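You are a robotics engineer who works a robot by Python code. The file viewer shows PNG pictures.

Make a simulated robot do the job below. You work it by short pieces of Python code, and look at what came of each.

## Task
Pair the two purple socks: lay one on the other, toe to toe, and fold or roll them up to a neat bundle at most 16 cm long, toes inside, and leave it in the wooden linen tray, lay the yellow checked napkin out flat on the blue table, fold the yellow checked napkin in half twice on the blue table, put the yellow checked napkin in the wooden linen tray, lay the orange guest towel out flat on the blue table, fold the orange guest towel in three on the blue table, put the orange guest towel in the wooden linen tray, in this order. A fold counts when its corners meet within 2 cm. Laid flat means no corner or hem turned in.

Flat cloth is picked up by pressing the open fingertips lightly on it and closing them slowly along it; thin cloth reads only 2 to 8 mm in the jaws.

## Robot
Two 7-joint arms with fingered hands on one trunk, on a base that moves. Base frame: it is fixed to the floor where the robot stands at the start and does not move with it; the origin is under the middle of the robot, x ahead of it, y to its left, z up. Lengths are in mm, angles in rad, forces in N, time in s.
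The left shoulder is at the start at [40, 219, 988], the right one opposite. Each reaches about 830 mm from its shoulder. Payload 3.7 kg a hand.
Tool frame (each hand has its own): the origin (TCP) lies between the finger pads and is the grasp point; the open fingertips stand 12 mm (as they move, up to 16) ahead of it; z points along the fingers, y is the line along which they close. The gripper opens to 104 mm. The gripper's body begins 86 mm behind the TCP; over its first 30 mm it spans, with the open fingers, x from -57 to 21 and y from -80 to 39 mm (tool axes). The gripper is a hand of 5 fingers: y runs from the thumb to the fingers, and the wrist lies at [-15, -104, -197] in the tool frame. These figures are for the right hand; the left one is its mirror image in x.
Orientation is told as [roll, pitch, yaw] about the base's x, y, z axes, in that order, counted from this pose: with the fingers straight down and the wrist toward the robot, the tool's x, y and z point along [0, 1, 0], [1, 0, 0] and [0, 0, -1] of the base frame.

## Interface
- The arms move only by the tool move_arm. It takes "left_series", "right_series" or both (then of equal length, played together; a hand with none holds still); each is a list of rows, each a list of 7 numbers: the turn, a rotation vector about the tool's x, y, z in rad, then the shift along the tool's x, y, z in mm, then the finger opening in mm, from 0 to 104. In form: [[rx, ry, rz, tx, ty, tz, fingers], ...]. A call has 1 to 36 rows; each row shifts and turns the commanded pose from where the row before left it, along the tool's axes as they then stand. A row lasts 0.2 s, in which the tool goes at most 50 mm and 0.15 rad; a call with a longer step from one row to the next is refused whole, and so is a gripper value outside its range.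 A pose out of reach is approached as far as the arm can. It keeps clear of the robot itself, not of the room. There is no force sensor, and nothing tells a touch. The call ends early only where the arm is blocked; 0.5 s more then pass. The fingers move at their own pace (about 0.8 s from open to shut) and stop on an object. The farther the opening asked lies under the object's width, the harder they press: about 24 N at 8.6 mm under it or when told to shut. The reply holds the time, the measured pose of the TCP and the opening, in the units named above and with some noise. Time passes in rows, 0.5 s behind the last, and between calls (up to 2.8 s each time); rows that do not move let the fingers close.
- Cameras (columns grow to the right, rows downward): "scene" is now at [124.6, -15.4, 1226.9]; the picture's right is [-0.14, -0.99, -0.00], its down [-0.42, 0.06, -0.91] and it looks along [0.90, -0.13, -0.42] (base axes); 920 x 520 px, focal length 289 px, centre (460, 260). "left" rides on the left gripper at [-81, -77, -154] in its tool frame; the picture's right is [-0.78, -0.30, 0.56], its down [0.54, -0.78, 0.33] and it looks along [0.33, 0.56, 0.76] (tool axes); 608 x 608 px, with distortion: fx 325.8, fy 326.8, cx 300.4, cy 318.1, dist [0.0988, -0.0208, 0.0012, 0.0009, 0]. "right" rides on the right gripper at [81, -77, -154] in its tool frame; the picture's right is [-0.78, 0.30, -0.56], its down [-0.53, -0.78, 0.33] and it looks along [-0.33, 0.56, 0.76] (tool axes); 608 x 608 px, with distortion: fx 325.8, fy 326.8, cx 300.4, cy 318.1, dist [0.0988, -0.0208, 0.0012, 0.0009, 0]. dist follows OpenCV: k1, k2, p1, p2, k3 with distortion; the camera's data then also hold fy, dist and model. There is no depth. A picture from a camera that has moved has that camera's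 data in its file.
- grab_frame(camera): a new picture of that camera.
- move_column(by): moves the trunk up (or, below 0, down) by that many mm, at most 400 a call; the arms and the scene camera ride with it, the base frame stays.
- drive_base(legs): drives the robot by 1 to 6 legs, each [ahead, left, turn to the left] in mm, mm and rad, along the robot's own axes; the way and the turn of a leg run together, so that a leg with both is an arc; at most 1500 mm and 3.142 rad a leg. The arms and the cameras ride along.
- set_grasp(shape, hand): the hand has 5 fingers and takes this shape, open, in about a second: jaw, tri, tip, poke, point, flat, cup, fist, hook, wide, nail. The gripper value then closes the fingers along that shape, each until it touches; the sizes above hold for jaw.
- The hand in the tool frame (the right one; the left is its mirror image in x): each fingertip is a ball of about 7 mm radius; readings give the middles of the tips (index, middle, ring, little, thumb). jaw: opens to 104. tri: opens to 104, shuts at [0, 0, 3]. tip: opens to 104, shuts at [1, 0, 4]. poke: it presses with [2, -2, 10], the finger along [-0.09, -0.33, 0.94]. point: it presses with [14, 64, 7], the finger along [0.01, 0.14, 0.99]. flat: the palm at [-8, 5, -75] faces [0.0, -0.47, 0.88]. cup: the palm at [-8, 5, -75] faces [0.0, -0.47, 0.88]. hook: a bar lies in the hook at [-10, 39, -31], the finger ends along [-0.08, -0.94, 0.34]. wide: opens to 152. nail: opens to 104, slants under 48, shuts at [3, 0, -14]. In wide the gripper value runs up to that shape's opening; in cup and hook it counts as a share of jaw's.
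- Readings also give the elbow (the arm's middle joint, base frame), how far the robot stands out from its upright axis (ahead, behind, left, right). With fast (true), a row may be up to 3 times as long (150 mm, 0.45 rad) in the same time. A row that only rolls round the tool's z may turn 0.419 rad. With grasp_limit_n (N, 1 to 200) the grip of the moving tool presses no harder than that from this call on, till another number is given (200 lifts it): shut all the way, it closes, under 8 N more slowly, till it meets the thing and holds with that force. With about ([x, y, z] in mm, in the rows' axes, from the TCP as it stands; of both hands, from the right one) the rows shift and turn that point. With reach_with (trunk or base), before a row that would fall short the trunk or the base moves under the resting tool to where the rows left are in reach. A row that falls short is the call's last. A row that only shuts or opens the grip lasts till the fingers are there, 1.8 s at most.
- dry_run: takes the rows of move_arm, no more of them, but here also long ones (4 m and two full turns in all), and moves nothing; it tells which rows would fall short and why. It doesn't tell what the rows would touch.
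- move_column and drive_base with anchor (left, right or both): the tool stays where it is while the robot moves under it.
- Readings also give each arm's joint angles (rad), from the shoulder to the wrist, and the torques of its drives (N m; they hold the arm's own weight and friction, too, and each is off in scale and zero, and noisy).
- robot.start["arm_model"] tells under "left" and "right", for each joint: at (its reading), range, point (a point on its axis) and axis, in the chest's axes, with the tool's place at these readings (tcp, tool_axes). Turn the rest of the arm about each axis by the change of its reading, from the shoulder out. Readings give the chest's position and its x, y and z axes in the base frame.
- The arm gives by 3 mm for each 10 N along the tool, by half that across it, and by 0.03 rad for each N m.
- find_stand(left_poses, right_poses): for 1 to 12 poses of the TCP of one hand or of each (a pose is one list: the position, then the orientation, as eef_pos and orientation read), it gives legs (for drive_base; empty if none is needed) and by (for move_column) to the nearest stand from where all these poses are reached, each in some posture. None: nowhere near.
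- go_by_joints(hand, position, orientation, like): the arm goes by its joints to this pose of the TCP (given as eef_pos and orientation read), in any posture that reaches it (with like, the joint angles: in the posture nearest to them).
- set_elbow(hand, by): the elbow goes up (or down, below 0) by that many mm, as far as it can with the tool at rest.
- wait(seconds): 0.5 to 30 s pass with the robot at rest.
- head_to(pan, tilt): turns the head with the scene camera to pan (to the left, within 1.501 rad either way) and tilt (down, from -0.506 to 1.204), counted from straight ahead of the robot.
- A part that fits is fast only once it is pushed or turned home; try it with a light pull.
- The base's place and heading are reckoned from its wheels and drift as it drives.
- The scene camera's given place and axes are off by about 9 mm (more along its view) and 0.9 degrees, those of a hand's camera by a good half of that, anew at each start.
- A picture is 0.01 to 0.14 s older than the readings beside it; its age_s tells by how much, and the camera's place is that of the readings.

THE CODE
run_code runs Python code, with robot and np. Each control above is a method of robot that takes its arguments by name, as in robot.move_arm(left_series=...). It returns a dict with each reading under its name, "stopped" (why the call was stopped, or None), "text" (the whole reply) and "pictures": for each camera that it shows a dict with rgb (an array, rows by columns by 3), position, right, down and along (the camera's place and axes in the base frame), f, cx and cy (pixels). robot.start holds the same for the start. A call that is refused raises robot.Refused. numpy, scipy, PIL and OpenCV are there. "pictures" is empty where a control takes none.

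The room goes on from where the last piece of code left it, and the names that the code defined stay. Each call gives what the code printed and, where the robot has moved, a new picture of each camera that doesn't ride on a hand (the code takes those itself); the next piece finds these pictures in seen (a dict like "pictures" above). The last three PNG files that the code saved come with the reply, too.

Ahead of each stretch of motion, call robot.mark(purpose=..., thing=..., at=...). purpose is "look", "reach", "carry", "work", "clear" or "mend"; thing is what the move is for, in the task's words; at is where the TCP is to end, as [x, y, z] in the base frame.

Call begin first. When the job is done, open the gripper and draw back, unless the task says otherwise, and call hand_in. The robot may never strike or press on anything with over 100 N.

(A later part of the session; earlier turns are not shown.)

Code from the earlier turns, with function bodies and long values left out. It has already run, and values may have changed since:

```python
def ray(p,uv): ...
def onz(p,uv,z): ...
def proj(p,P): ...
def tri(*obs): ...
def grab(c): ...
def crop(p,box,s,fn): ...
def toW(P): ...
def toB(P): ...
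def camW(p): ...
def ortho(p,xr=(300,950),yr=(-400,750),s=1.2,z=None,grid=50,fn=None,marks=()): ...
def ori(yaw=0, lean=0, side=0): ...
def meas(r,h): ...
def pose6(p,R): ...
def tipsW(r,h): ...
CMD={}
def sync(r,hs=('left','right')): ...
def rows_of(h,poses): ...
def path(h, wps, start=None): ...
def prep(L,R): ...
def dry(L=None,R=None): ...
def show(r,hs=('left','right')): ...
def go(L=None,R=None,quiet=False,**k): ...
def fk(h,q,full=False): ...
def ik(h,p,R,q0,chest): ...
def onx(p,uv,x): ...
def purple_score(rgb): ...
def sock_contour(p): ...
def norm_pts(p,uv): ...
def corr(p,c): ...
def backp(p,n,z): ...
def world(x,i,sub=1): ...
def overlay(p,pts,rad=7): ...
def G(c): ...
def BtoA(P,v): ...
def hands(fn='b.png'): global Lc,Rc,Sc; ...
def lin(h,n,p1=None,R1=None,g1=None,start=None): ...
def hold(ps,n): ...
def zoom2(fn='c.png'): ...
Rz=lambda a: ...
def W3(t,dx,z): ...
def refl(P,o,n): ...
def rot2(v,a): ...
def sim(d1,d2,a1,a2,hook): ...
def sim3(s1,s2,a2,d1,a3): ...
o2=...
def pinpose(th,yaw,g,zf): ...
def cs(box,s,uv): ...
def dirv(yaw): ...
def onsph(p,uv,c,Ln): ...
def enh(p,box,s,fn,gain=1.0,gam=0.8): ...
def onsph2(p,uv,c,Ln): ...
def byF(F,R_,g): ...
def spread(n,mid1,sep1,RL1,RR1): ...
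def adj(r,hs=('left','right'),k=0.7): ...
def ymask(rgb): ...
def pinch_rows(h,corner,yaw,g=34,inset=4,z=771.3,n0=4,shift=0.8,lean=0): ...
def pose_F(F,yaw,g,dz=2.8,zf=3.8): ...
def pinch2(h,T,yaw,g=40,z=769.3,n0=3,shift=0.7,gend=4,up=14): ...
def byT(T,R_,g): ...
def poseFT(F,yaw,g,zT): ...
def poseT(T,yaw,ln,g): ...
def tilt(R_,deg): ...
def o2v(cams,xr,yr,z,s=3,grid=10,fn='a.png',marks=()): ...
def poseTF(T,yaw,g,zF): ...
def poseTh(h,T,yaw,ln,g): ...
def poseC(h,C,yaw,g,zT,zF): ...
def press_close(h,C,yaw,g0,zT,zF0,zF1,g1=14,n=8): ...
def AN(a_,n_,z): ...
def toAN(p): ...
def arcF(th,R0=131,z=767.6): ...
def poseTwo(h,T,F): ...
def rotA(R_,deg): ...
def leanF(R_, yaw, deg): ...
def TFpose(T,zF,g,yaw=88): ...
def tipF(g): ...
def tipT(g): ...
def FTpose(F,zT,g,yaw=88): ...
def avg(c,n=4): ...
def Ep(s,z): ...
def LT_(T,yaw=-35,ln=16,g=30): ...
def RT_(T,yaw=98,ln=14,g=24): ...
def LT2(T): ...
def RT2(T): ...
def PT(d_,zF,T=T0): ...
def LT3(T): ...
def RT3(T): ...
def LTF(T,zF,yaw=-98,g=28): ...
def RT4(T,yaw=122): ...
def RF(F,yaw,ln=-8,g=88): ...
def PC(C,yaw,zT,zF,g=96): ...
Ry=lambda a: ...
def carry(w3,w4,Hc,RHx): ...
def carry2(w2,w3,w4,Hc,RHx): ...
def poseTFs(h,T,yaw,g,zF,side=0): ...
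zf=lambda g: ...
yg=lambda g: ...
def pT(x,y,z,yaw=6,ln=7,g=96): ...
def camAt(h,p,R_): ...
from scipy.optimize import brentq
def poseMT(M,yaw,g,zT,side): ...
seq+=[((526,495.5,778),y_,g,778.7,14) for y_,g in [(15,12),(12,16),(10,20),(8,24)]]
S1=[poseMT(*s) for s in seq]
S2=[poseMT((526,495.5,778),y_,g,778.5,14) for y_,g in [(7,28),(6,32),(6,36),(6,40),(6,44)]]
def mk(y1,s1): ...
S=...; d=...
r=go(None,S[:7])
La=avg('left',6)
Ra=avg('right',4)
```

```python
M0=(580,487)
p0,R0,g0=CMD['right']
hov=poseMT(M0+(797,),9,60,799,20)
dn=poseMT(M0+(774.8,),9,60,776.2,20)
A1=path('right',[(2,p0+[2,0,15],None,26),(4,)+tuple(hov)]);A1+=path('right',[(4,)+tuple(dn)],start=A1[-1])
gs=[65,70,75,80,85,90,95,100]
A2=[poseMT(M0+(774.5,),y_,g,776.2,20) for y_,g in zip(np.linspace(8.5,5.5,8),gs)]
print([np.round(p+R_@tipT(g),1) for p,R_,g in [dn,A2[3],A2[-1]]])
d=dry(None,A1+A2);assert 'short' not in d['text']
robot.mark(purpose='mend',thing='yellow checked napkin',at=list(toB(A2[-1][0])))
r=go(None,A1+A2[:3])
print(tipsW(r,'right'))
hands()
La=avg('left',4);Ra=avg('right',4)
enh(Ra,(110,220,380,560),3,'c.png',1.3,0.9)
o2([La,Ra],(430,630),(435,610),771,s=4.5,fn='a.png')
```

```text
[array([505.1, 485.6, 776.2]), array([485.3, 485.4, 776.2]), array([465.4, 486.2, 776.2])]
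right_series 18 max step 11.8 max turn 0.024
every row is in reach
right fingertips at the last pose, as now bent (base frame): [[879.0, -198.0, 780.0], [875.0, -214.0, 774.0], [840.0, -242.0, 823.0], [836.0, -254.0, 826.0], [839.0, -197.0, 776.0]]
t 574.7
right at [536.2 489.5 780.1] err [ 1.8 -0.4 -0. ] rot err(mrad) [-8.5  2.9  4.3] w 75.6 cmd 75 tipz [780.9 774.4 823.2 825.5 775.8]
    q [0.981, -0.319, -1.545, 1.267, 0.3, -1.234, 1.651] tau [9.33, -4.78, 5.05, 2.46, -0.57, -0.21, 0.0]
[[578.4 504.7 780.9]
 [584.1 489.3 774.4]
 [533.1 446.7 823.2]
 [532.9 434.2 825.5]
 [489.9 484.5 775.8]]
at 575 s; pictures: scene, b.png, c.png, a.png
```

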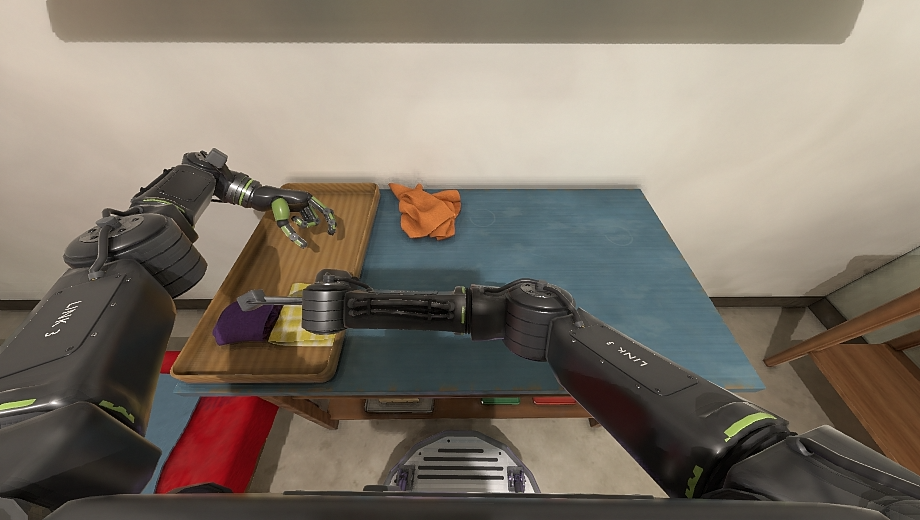

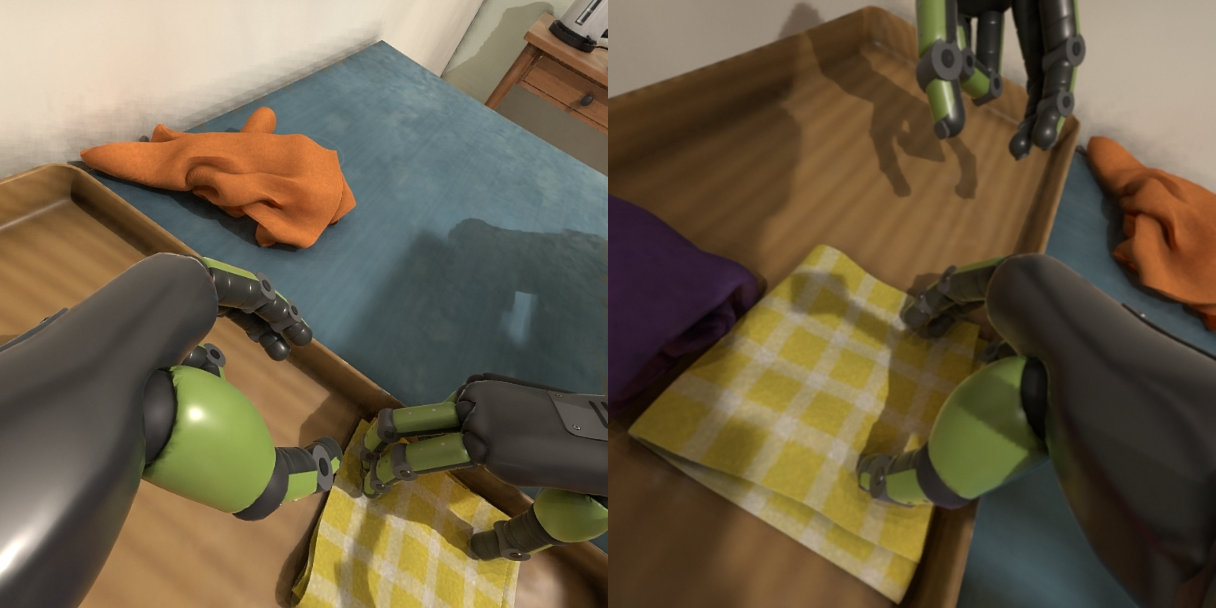

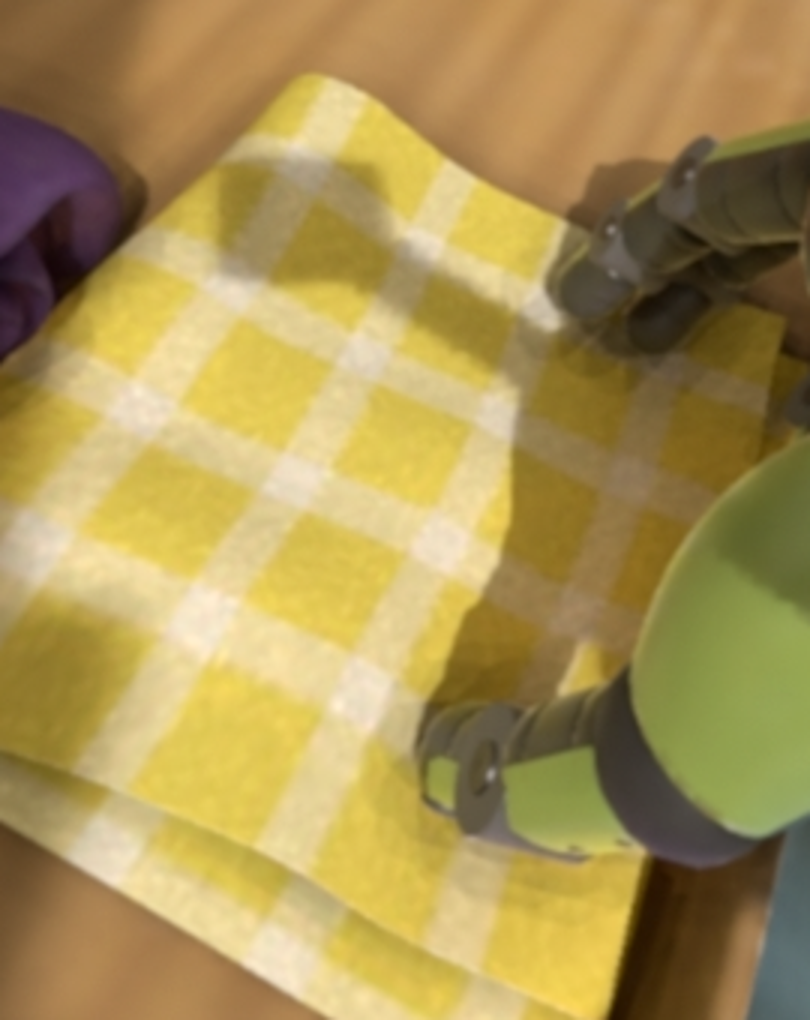

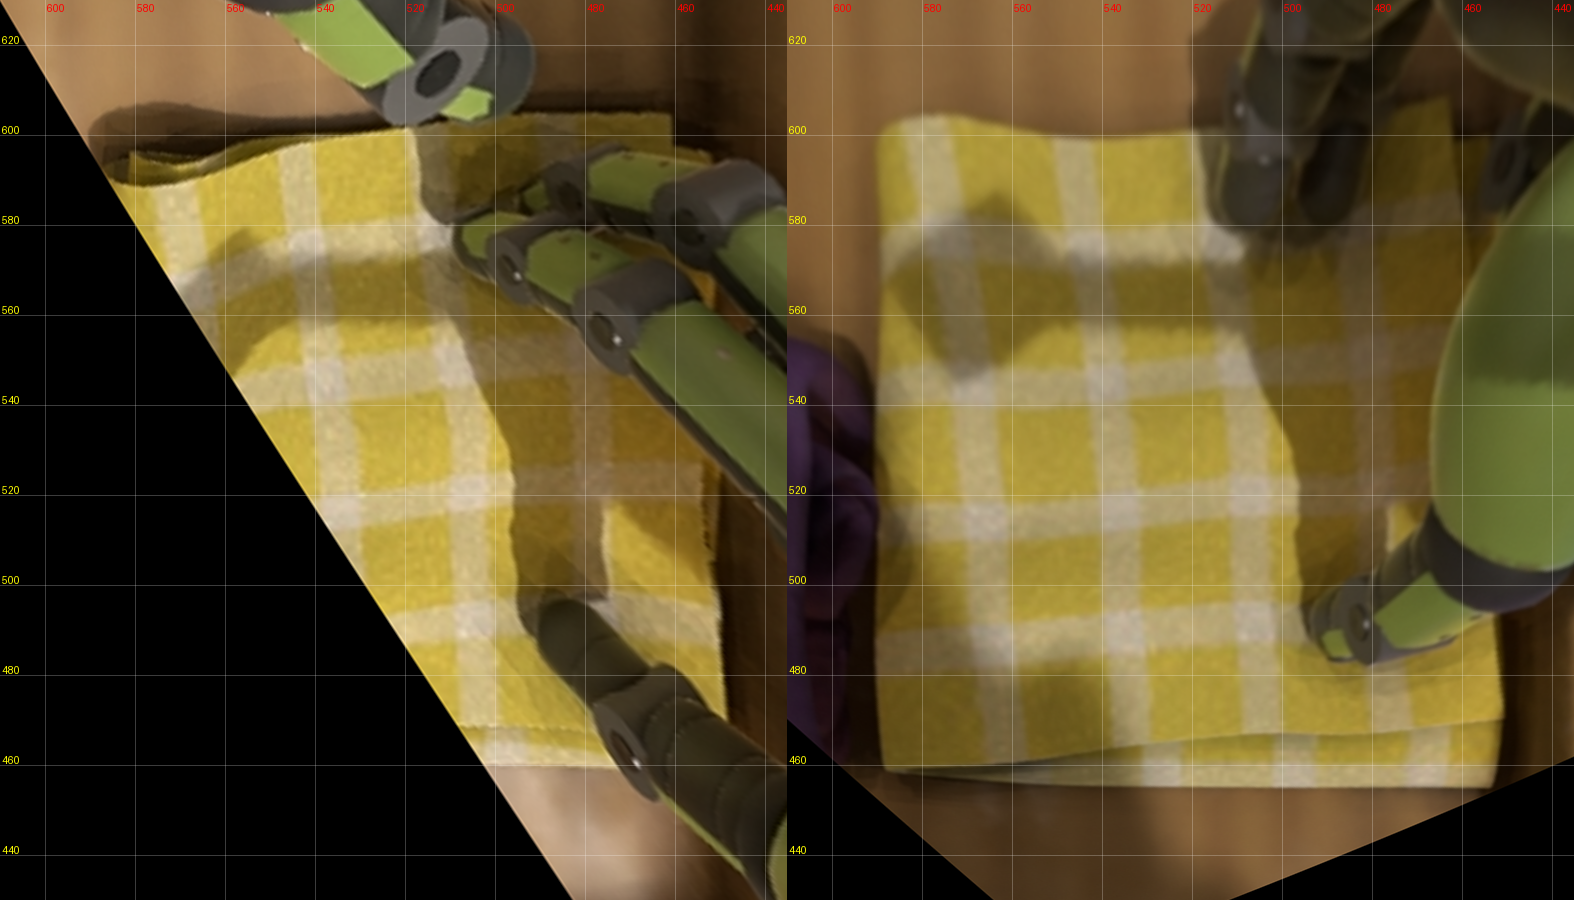

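```python
La=avg('left',8);Ra=avg('right',8)
enh(La,(335,395,415,475),12,'a.png',1.6,0.85)
enh(Ra,(330,295,410,385),11,'c.png',1.9,0.85)
```

```text
at 575 s; pictures: a.png, c.png
```

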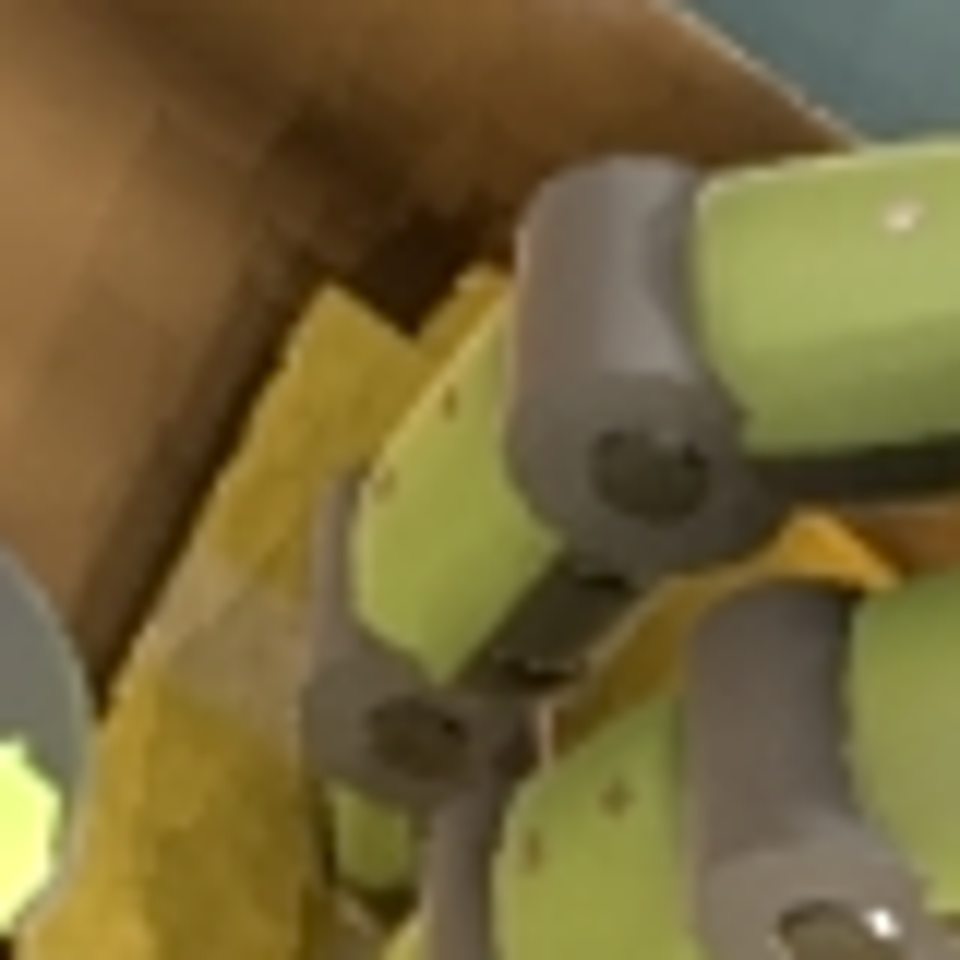

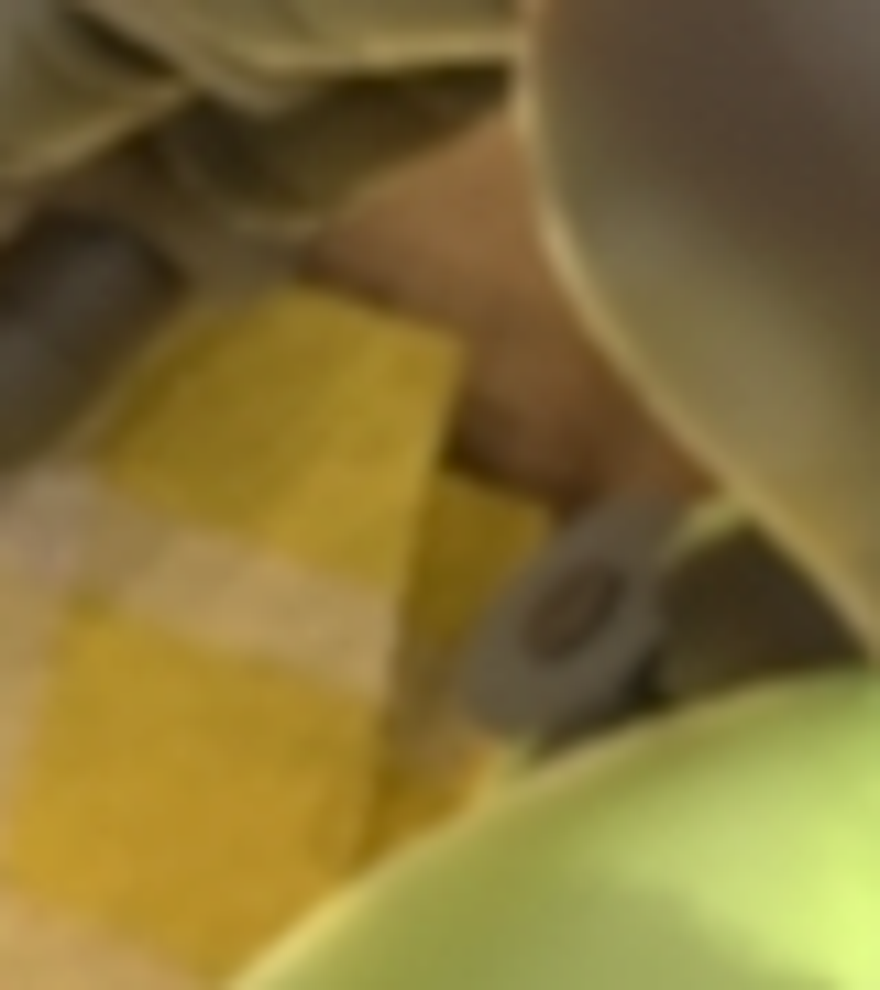

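```python
p0,R0,g0=CMD['right']
B1=[(p0+[0,0,1.8],R0,g0)]+[(p0+[-7*t,-2*t,1.8],R0,g0) for t in (0.3,0.65,1.0)]
d=dry(None,B1);assert 'short' not in d['text']
robot.mark(purpose='mend',thing='yellow checked napkin',at=list(toB(B1[-1][0])))
r=go(None,B1)
print(tipsW(r,'right'))
La=avg('left',5);Ra=avg('right',5)
enh(La,(335,395,415,475),12,'c.png',1.6,0.85)
o2([La,Ra],(430,630),(435,610),771,s=4.5,fn='a.png')
```

```text
right_series 4 max step 2.5 max turn 0.000
every row is in reach
right fingertips at the last pose, as now bent (base frame): [[907.0, -206.0, 783.0], [907.0, -223.0, 777.0], [845.0, -246.0, 825.0], [841.0, -258.0, 827.0], [817.0, -197.0, 777.0]]
t 575.7
right at [529.3 486.9 782.6] err [ 1.9 -1.   0.7] rot err(mrad) [-8.5  2.9  4.3] w 74.8 cmd 75 tipz [783.4 777.8 825.7 828.  778.3]
    q [0.977, -0.311, -1.545, 1.302, 0.295, -1.26, 1.66] tau [8.82, -4.65, 5.93, 2.52, -0.42, -0.09, 0.07]
[[571.4 502.1 783.4]
 [574.8 486.4 777.8]
 [526.2 444.  825.7]
 [526.  431.6 828. ]
 [483.  481.9 778.3]]
at 576 s; pictures: scene, c.png, a.png
```

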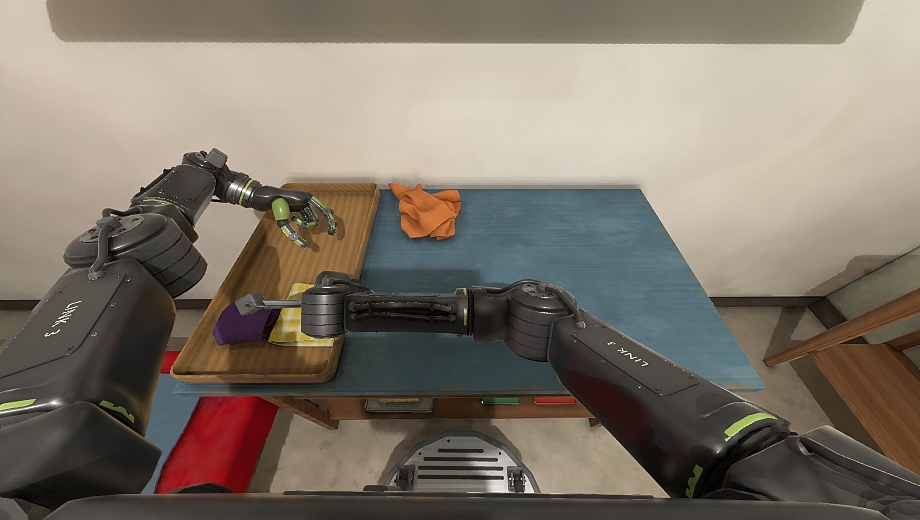

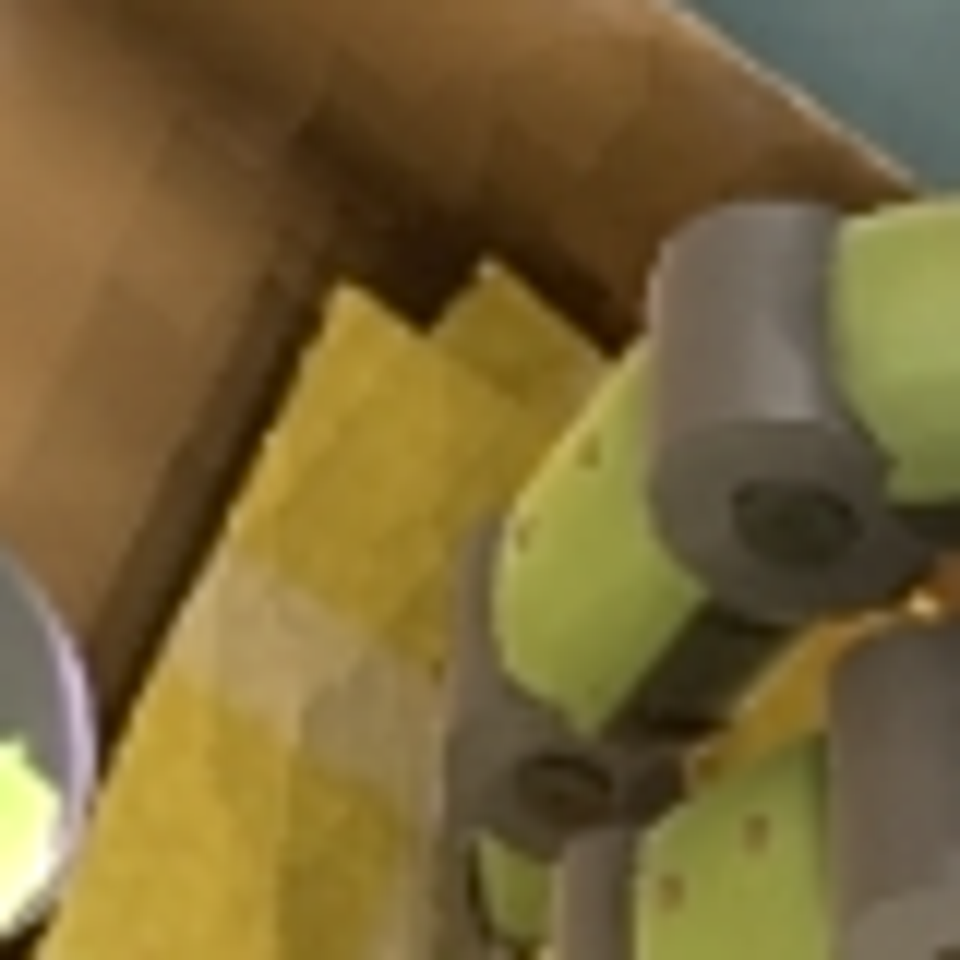

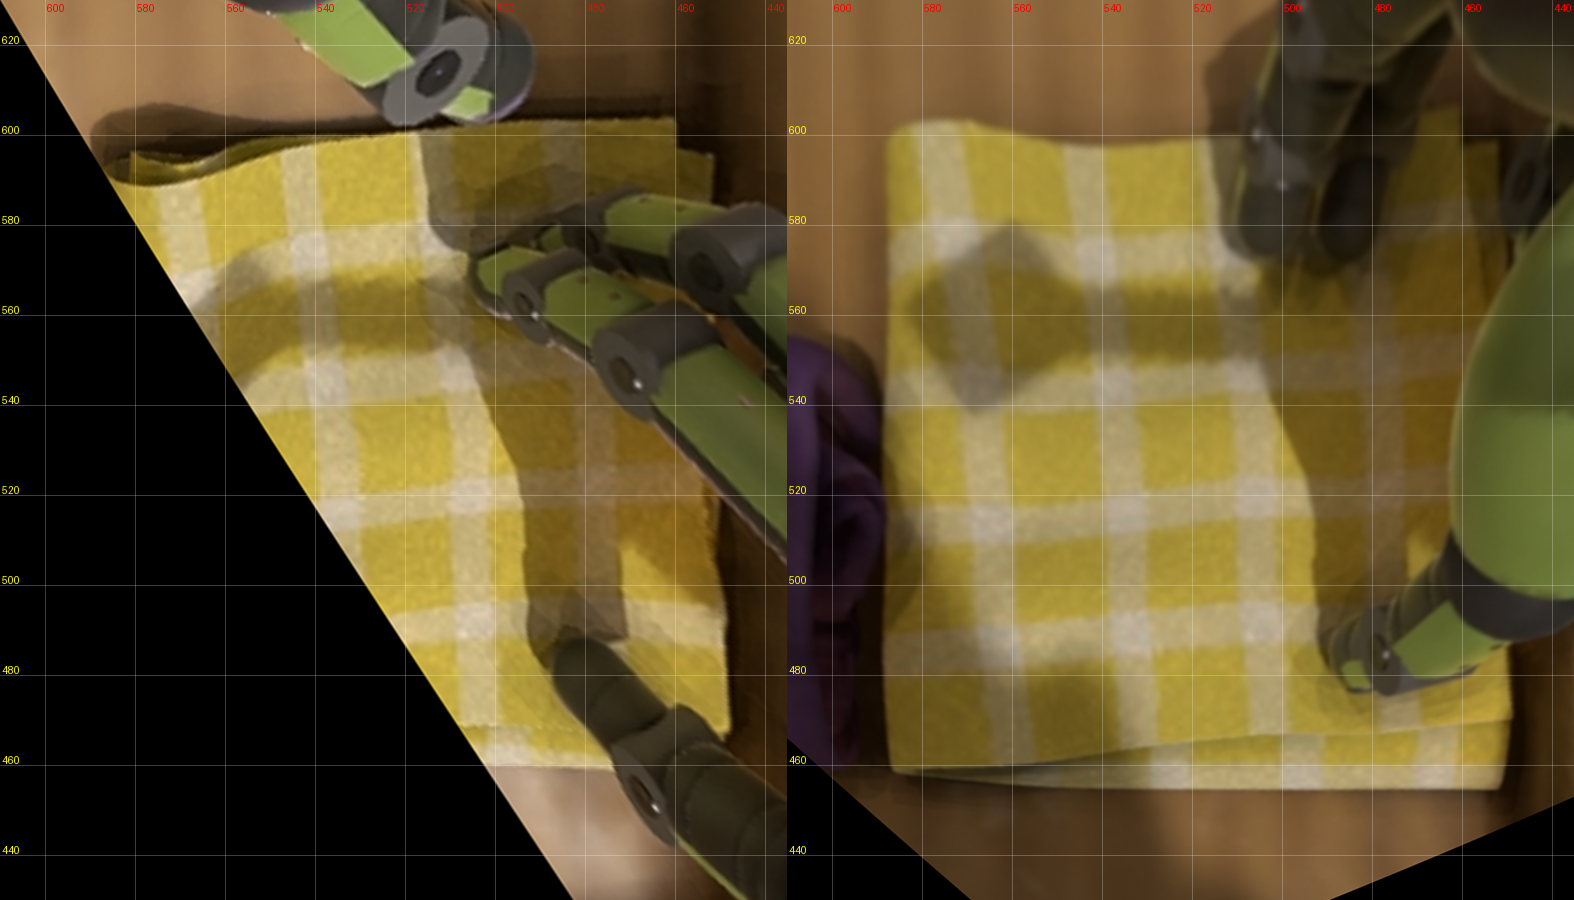

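```python
p0,R0,g0=CMD['right']
B1=[(p0+[0,0,-1.9],R0,g0)]*2+[(p0+[-7*t,-1*t,-1.9],R0,g0) for t in (0.3,0.65,1.0)]
robot.mark(purpose='mend',thing='yellow checked napkin',at=list(toB(B1[-1][0])))
r=go(None,B1)
print(tipsW(r,'right'))
La=avg('left',5);Ra=avg('right',5)
enh(La,(335,395,415,475),12,'c.png',1.6,0.85)
o2([La,Ra],(430,630),(435,610),771,s=4.5,fn='a.png')
```

```text
t 577.2
right at [522.5 487.  783.7] err [2.1 0.1 3.7] rot err(mrad) [-13.3   1.2  10.1] w 74.8 cmd 75 tipz [784.5 779.  827.  829.4 779.3]
    q [0.977, -0.309, -1.564, 1.321, 0.29, -1.271, 1.677] tau [6.66, -4.46, 3.7, 2.07, 0.32, -0.47, 0.19]
[[564.5 502.4 784.5]
 [568.  486.8 779. ]
 [519.6 444.3 827. ]
 [519.5 431.9 829.4]
 [476.2 481.6 779.3]]
at 577 s; pictures: scene, c.png, a.png
```

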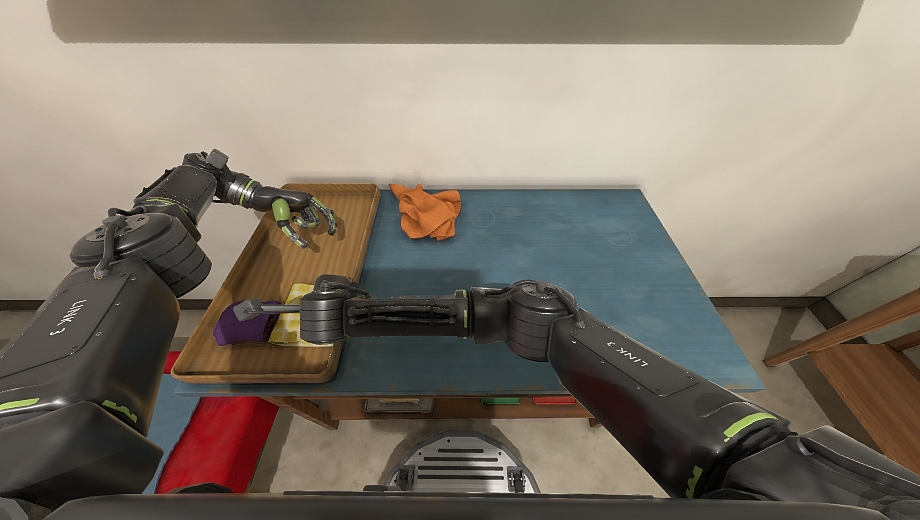

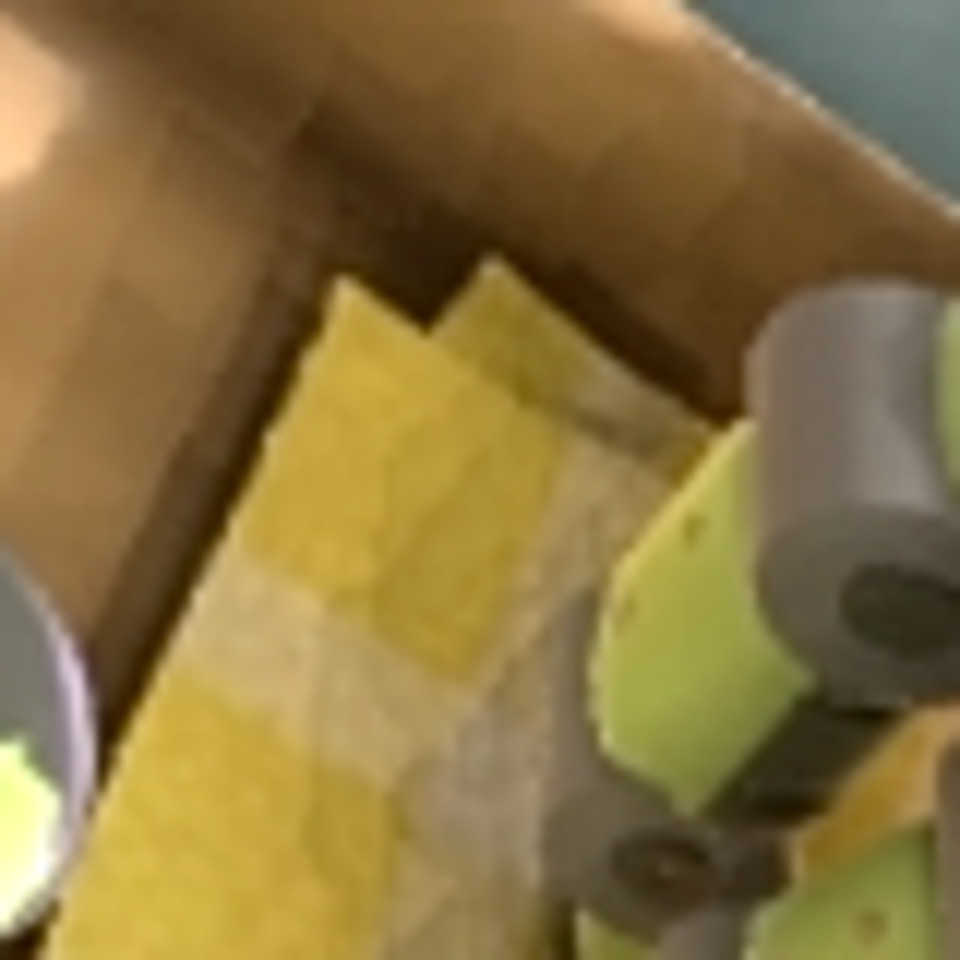

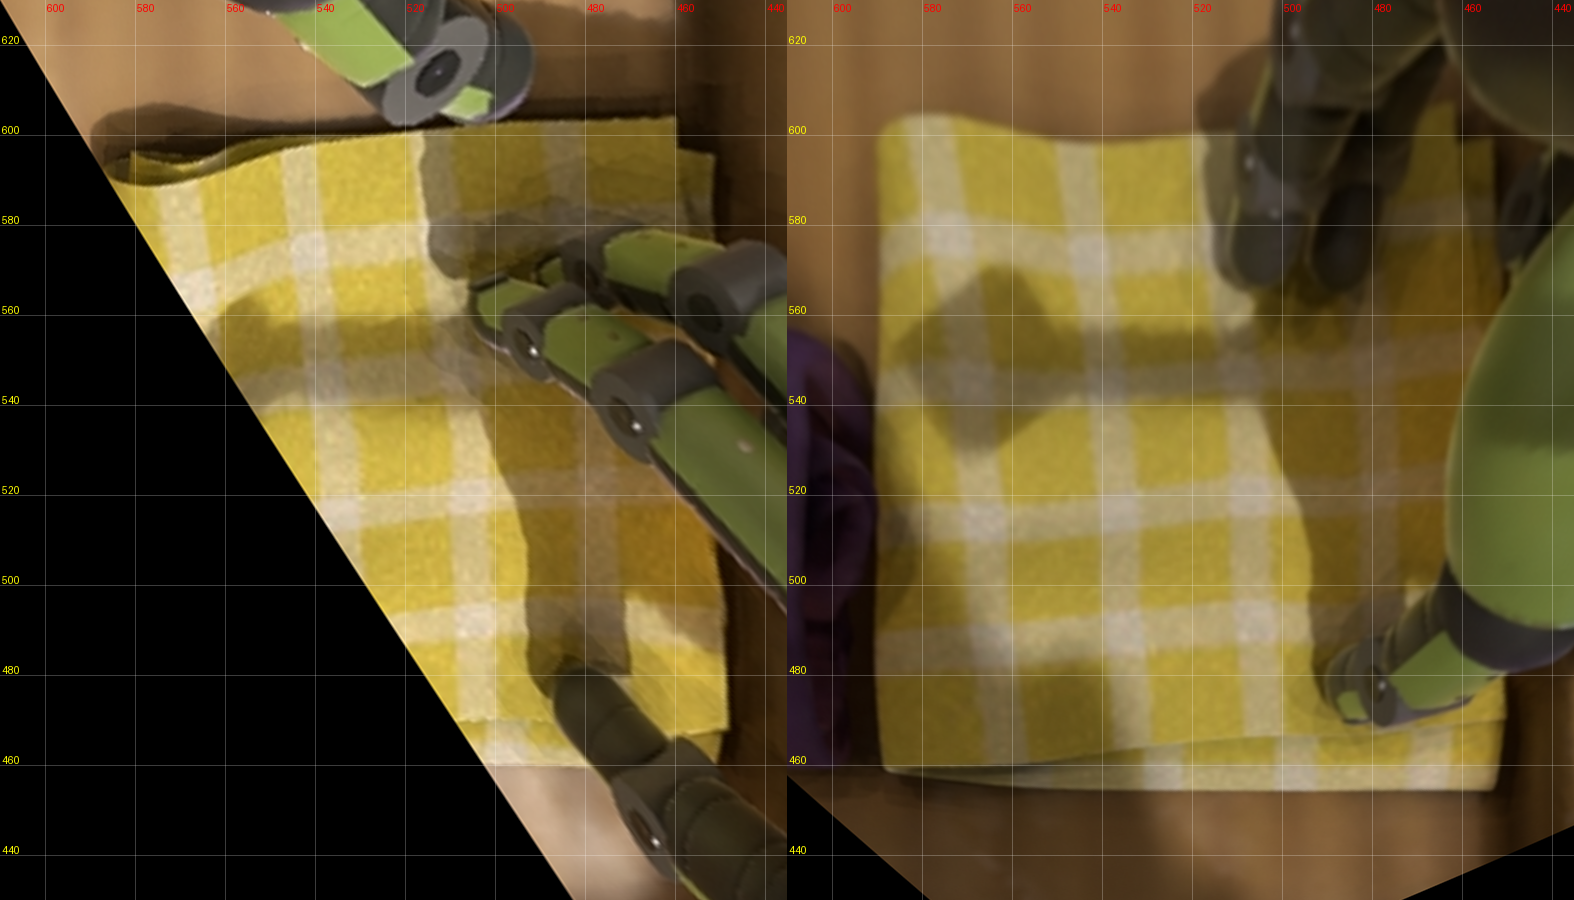

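```python
p0,R0,g0=CMD['right']
M1=(578,500)
a_=poseMT(M1+(785,),13,75,786,17);b_=poseMT(M1+(775.2,),13,75,775.9,17)
B1=[(p0+[2,3,7],R0,g0)]+path('right',[(2,)+tuple(a_)],start=(p0+[2,3,7],R0,g0));B1+=path('right',[(3,)+tuple(b_)],start=B1[-1])
B1+=[(b_[0]+[-7*t,-1*t,0],b_[1],75) for t in (0,0.3,0.65,1.0)]
d=dry(None,B1);assert 'short' not in d['text']
robot.mark(purpose='mend',thing='yellow checked napkin',at=list(toB(B1[-1][0])))
r=go(None,B1)
print(tipsW(r,'right'))
La=avg('left',5);Ra=avg('right',5)
enh(La,(335,395,415,475),12,'c.png',1.6,0.85)
o2([La,Ra],(430,630),(435,610),771,s=4.5,fn='a.png')
```

```text
right_series 10 max step 7.9 max turn 0.053
every row is in reach
right fingertips at the last pose, as now bent (base frame): [[908.0, -192.0, 781.0], [907.0, -209.0, 775.0], [850.0, -235.0, 825.0], [847.0, -248.0, 828.0], [818.0, -191.0, 775.0]]
t 579.5
right at [526.4 497.7 779.3] err [ 1.2 -0.4 -0.8] rot err(mrad) [-2.4  2.6  1. ] w 75.3 cmd 75 tipz [779.9 775.6 824.3 827.1 774.6]
    q [0.995, -0.346, -1.562, 1.243, 0.335, -1.211, 1.567] tau [9.12, -5.55, 5.38, 3.1, -0.58, 0.1, -0.02]
[[567.  516.5 779.9]
 [572.1 500.7 775.6]
 [526.4 456.6 824.3]
 [527.3 444.3 827.1]
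 [480.8 488.4 774.6]]
at 580 s; pictures: scene, c.png, a.png
```

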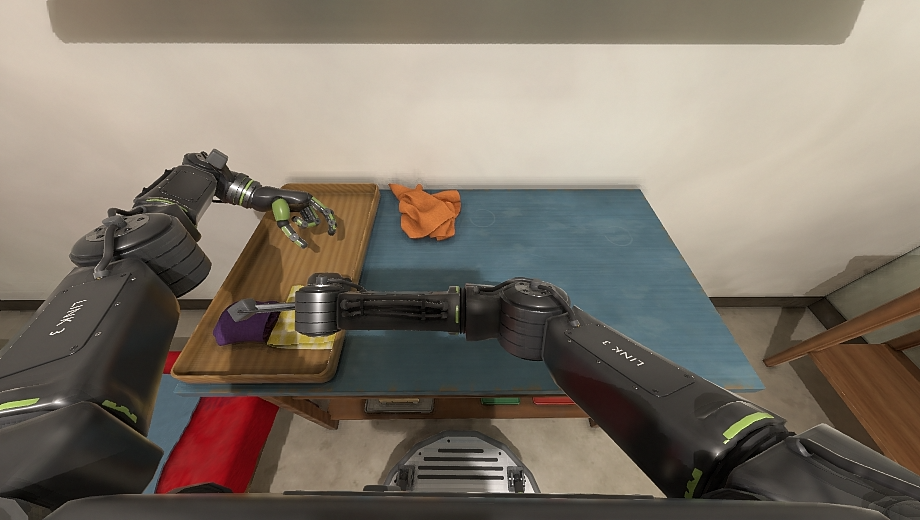

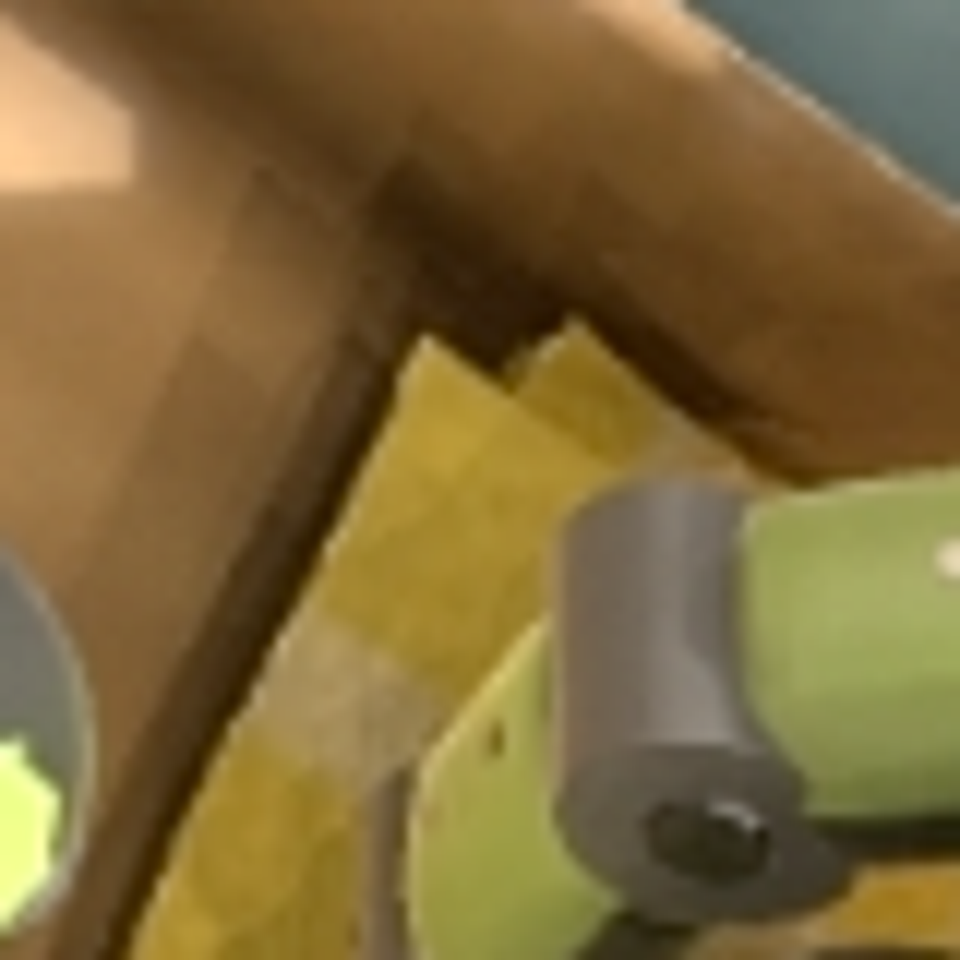

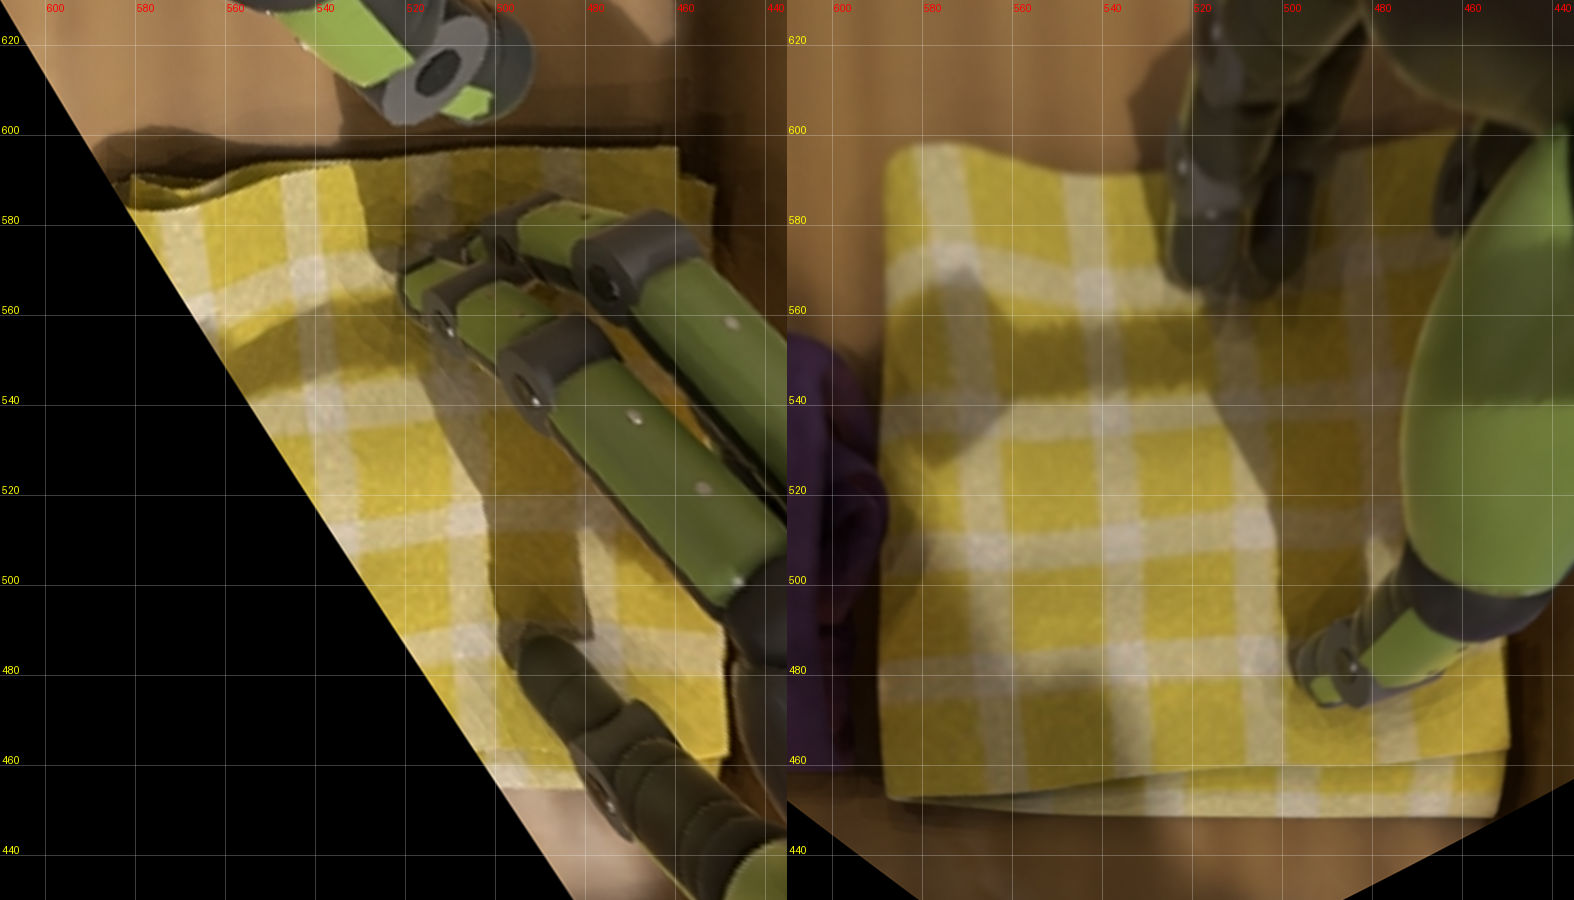

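```python
p0,R0,g0=CMD['right']
B1=path('right',[(2,p0+[0,2,22],None,None),(2,p0+[5,-25,62],None,None),(6,np.array([600,270,900.]),ori(40,10,5),70)])
d=dry(None,B1);assert 'short' not in d['text']
robot.mark(purpose='clear',thing='yellow checked napkin',at=list(toB(B1[-1][0])))
r=go(None,B1)
hands()
La=avg('left',10);Ra=avg('right',4);Sa=avg('scene',6)
enh(La,(350,405,530,565),6,'c.png',1.15,0.9)
o2([La,Sa],(430,630),(435,610),771,s=4.5,fn='a.png')
```

```text
right_series 10 max step 46.1 max turn 0.085
every row is in reach
right fingertips at the last pose, as now bent (base frame): [[898.0, -412.0, 905.0], [905.0, -428.0, 903.0], [856.0, -470.0, 951.0], [857.0, -482.0, 957.0], [818.0, -452.0, 890.0]]
t 582.2
right at [602.8 270.  902.1] err [2.8 0.  2.1] rot err(mrad) [-4.1 -0.1  2.3] w 69.3 cmd 70.0 tipz [906.1 904.6 952.8 957.7 891.6]
    q [1.353, 0.424, -1.484, 1.897, 0.813, -1.009, 0.934] tau [12.63, -0.27, 7.97, 1.11, -0.56, 0.45, 0.09]
at 582 s; pictures: scene, b.png, c.png, a.png
```

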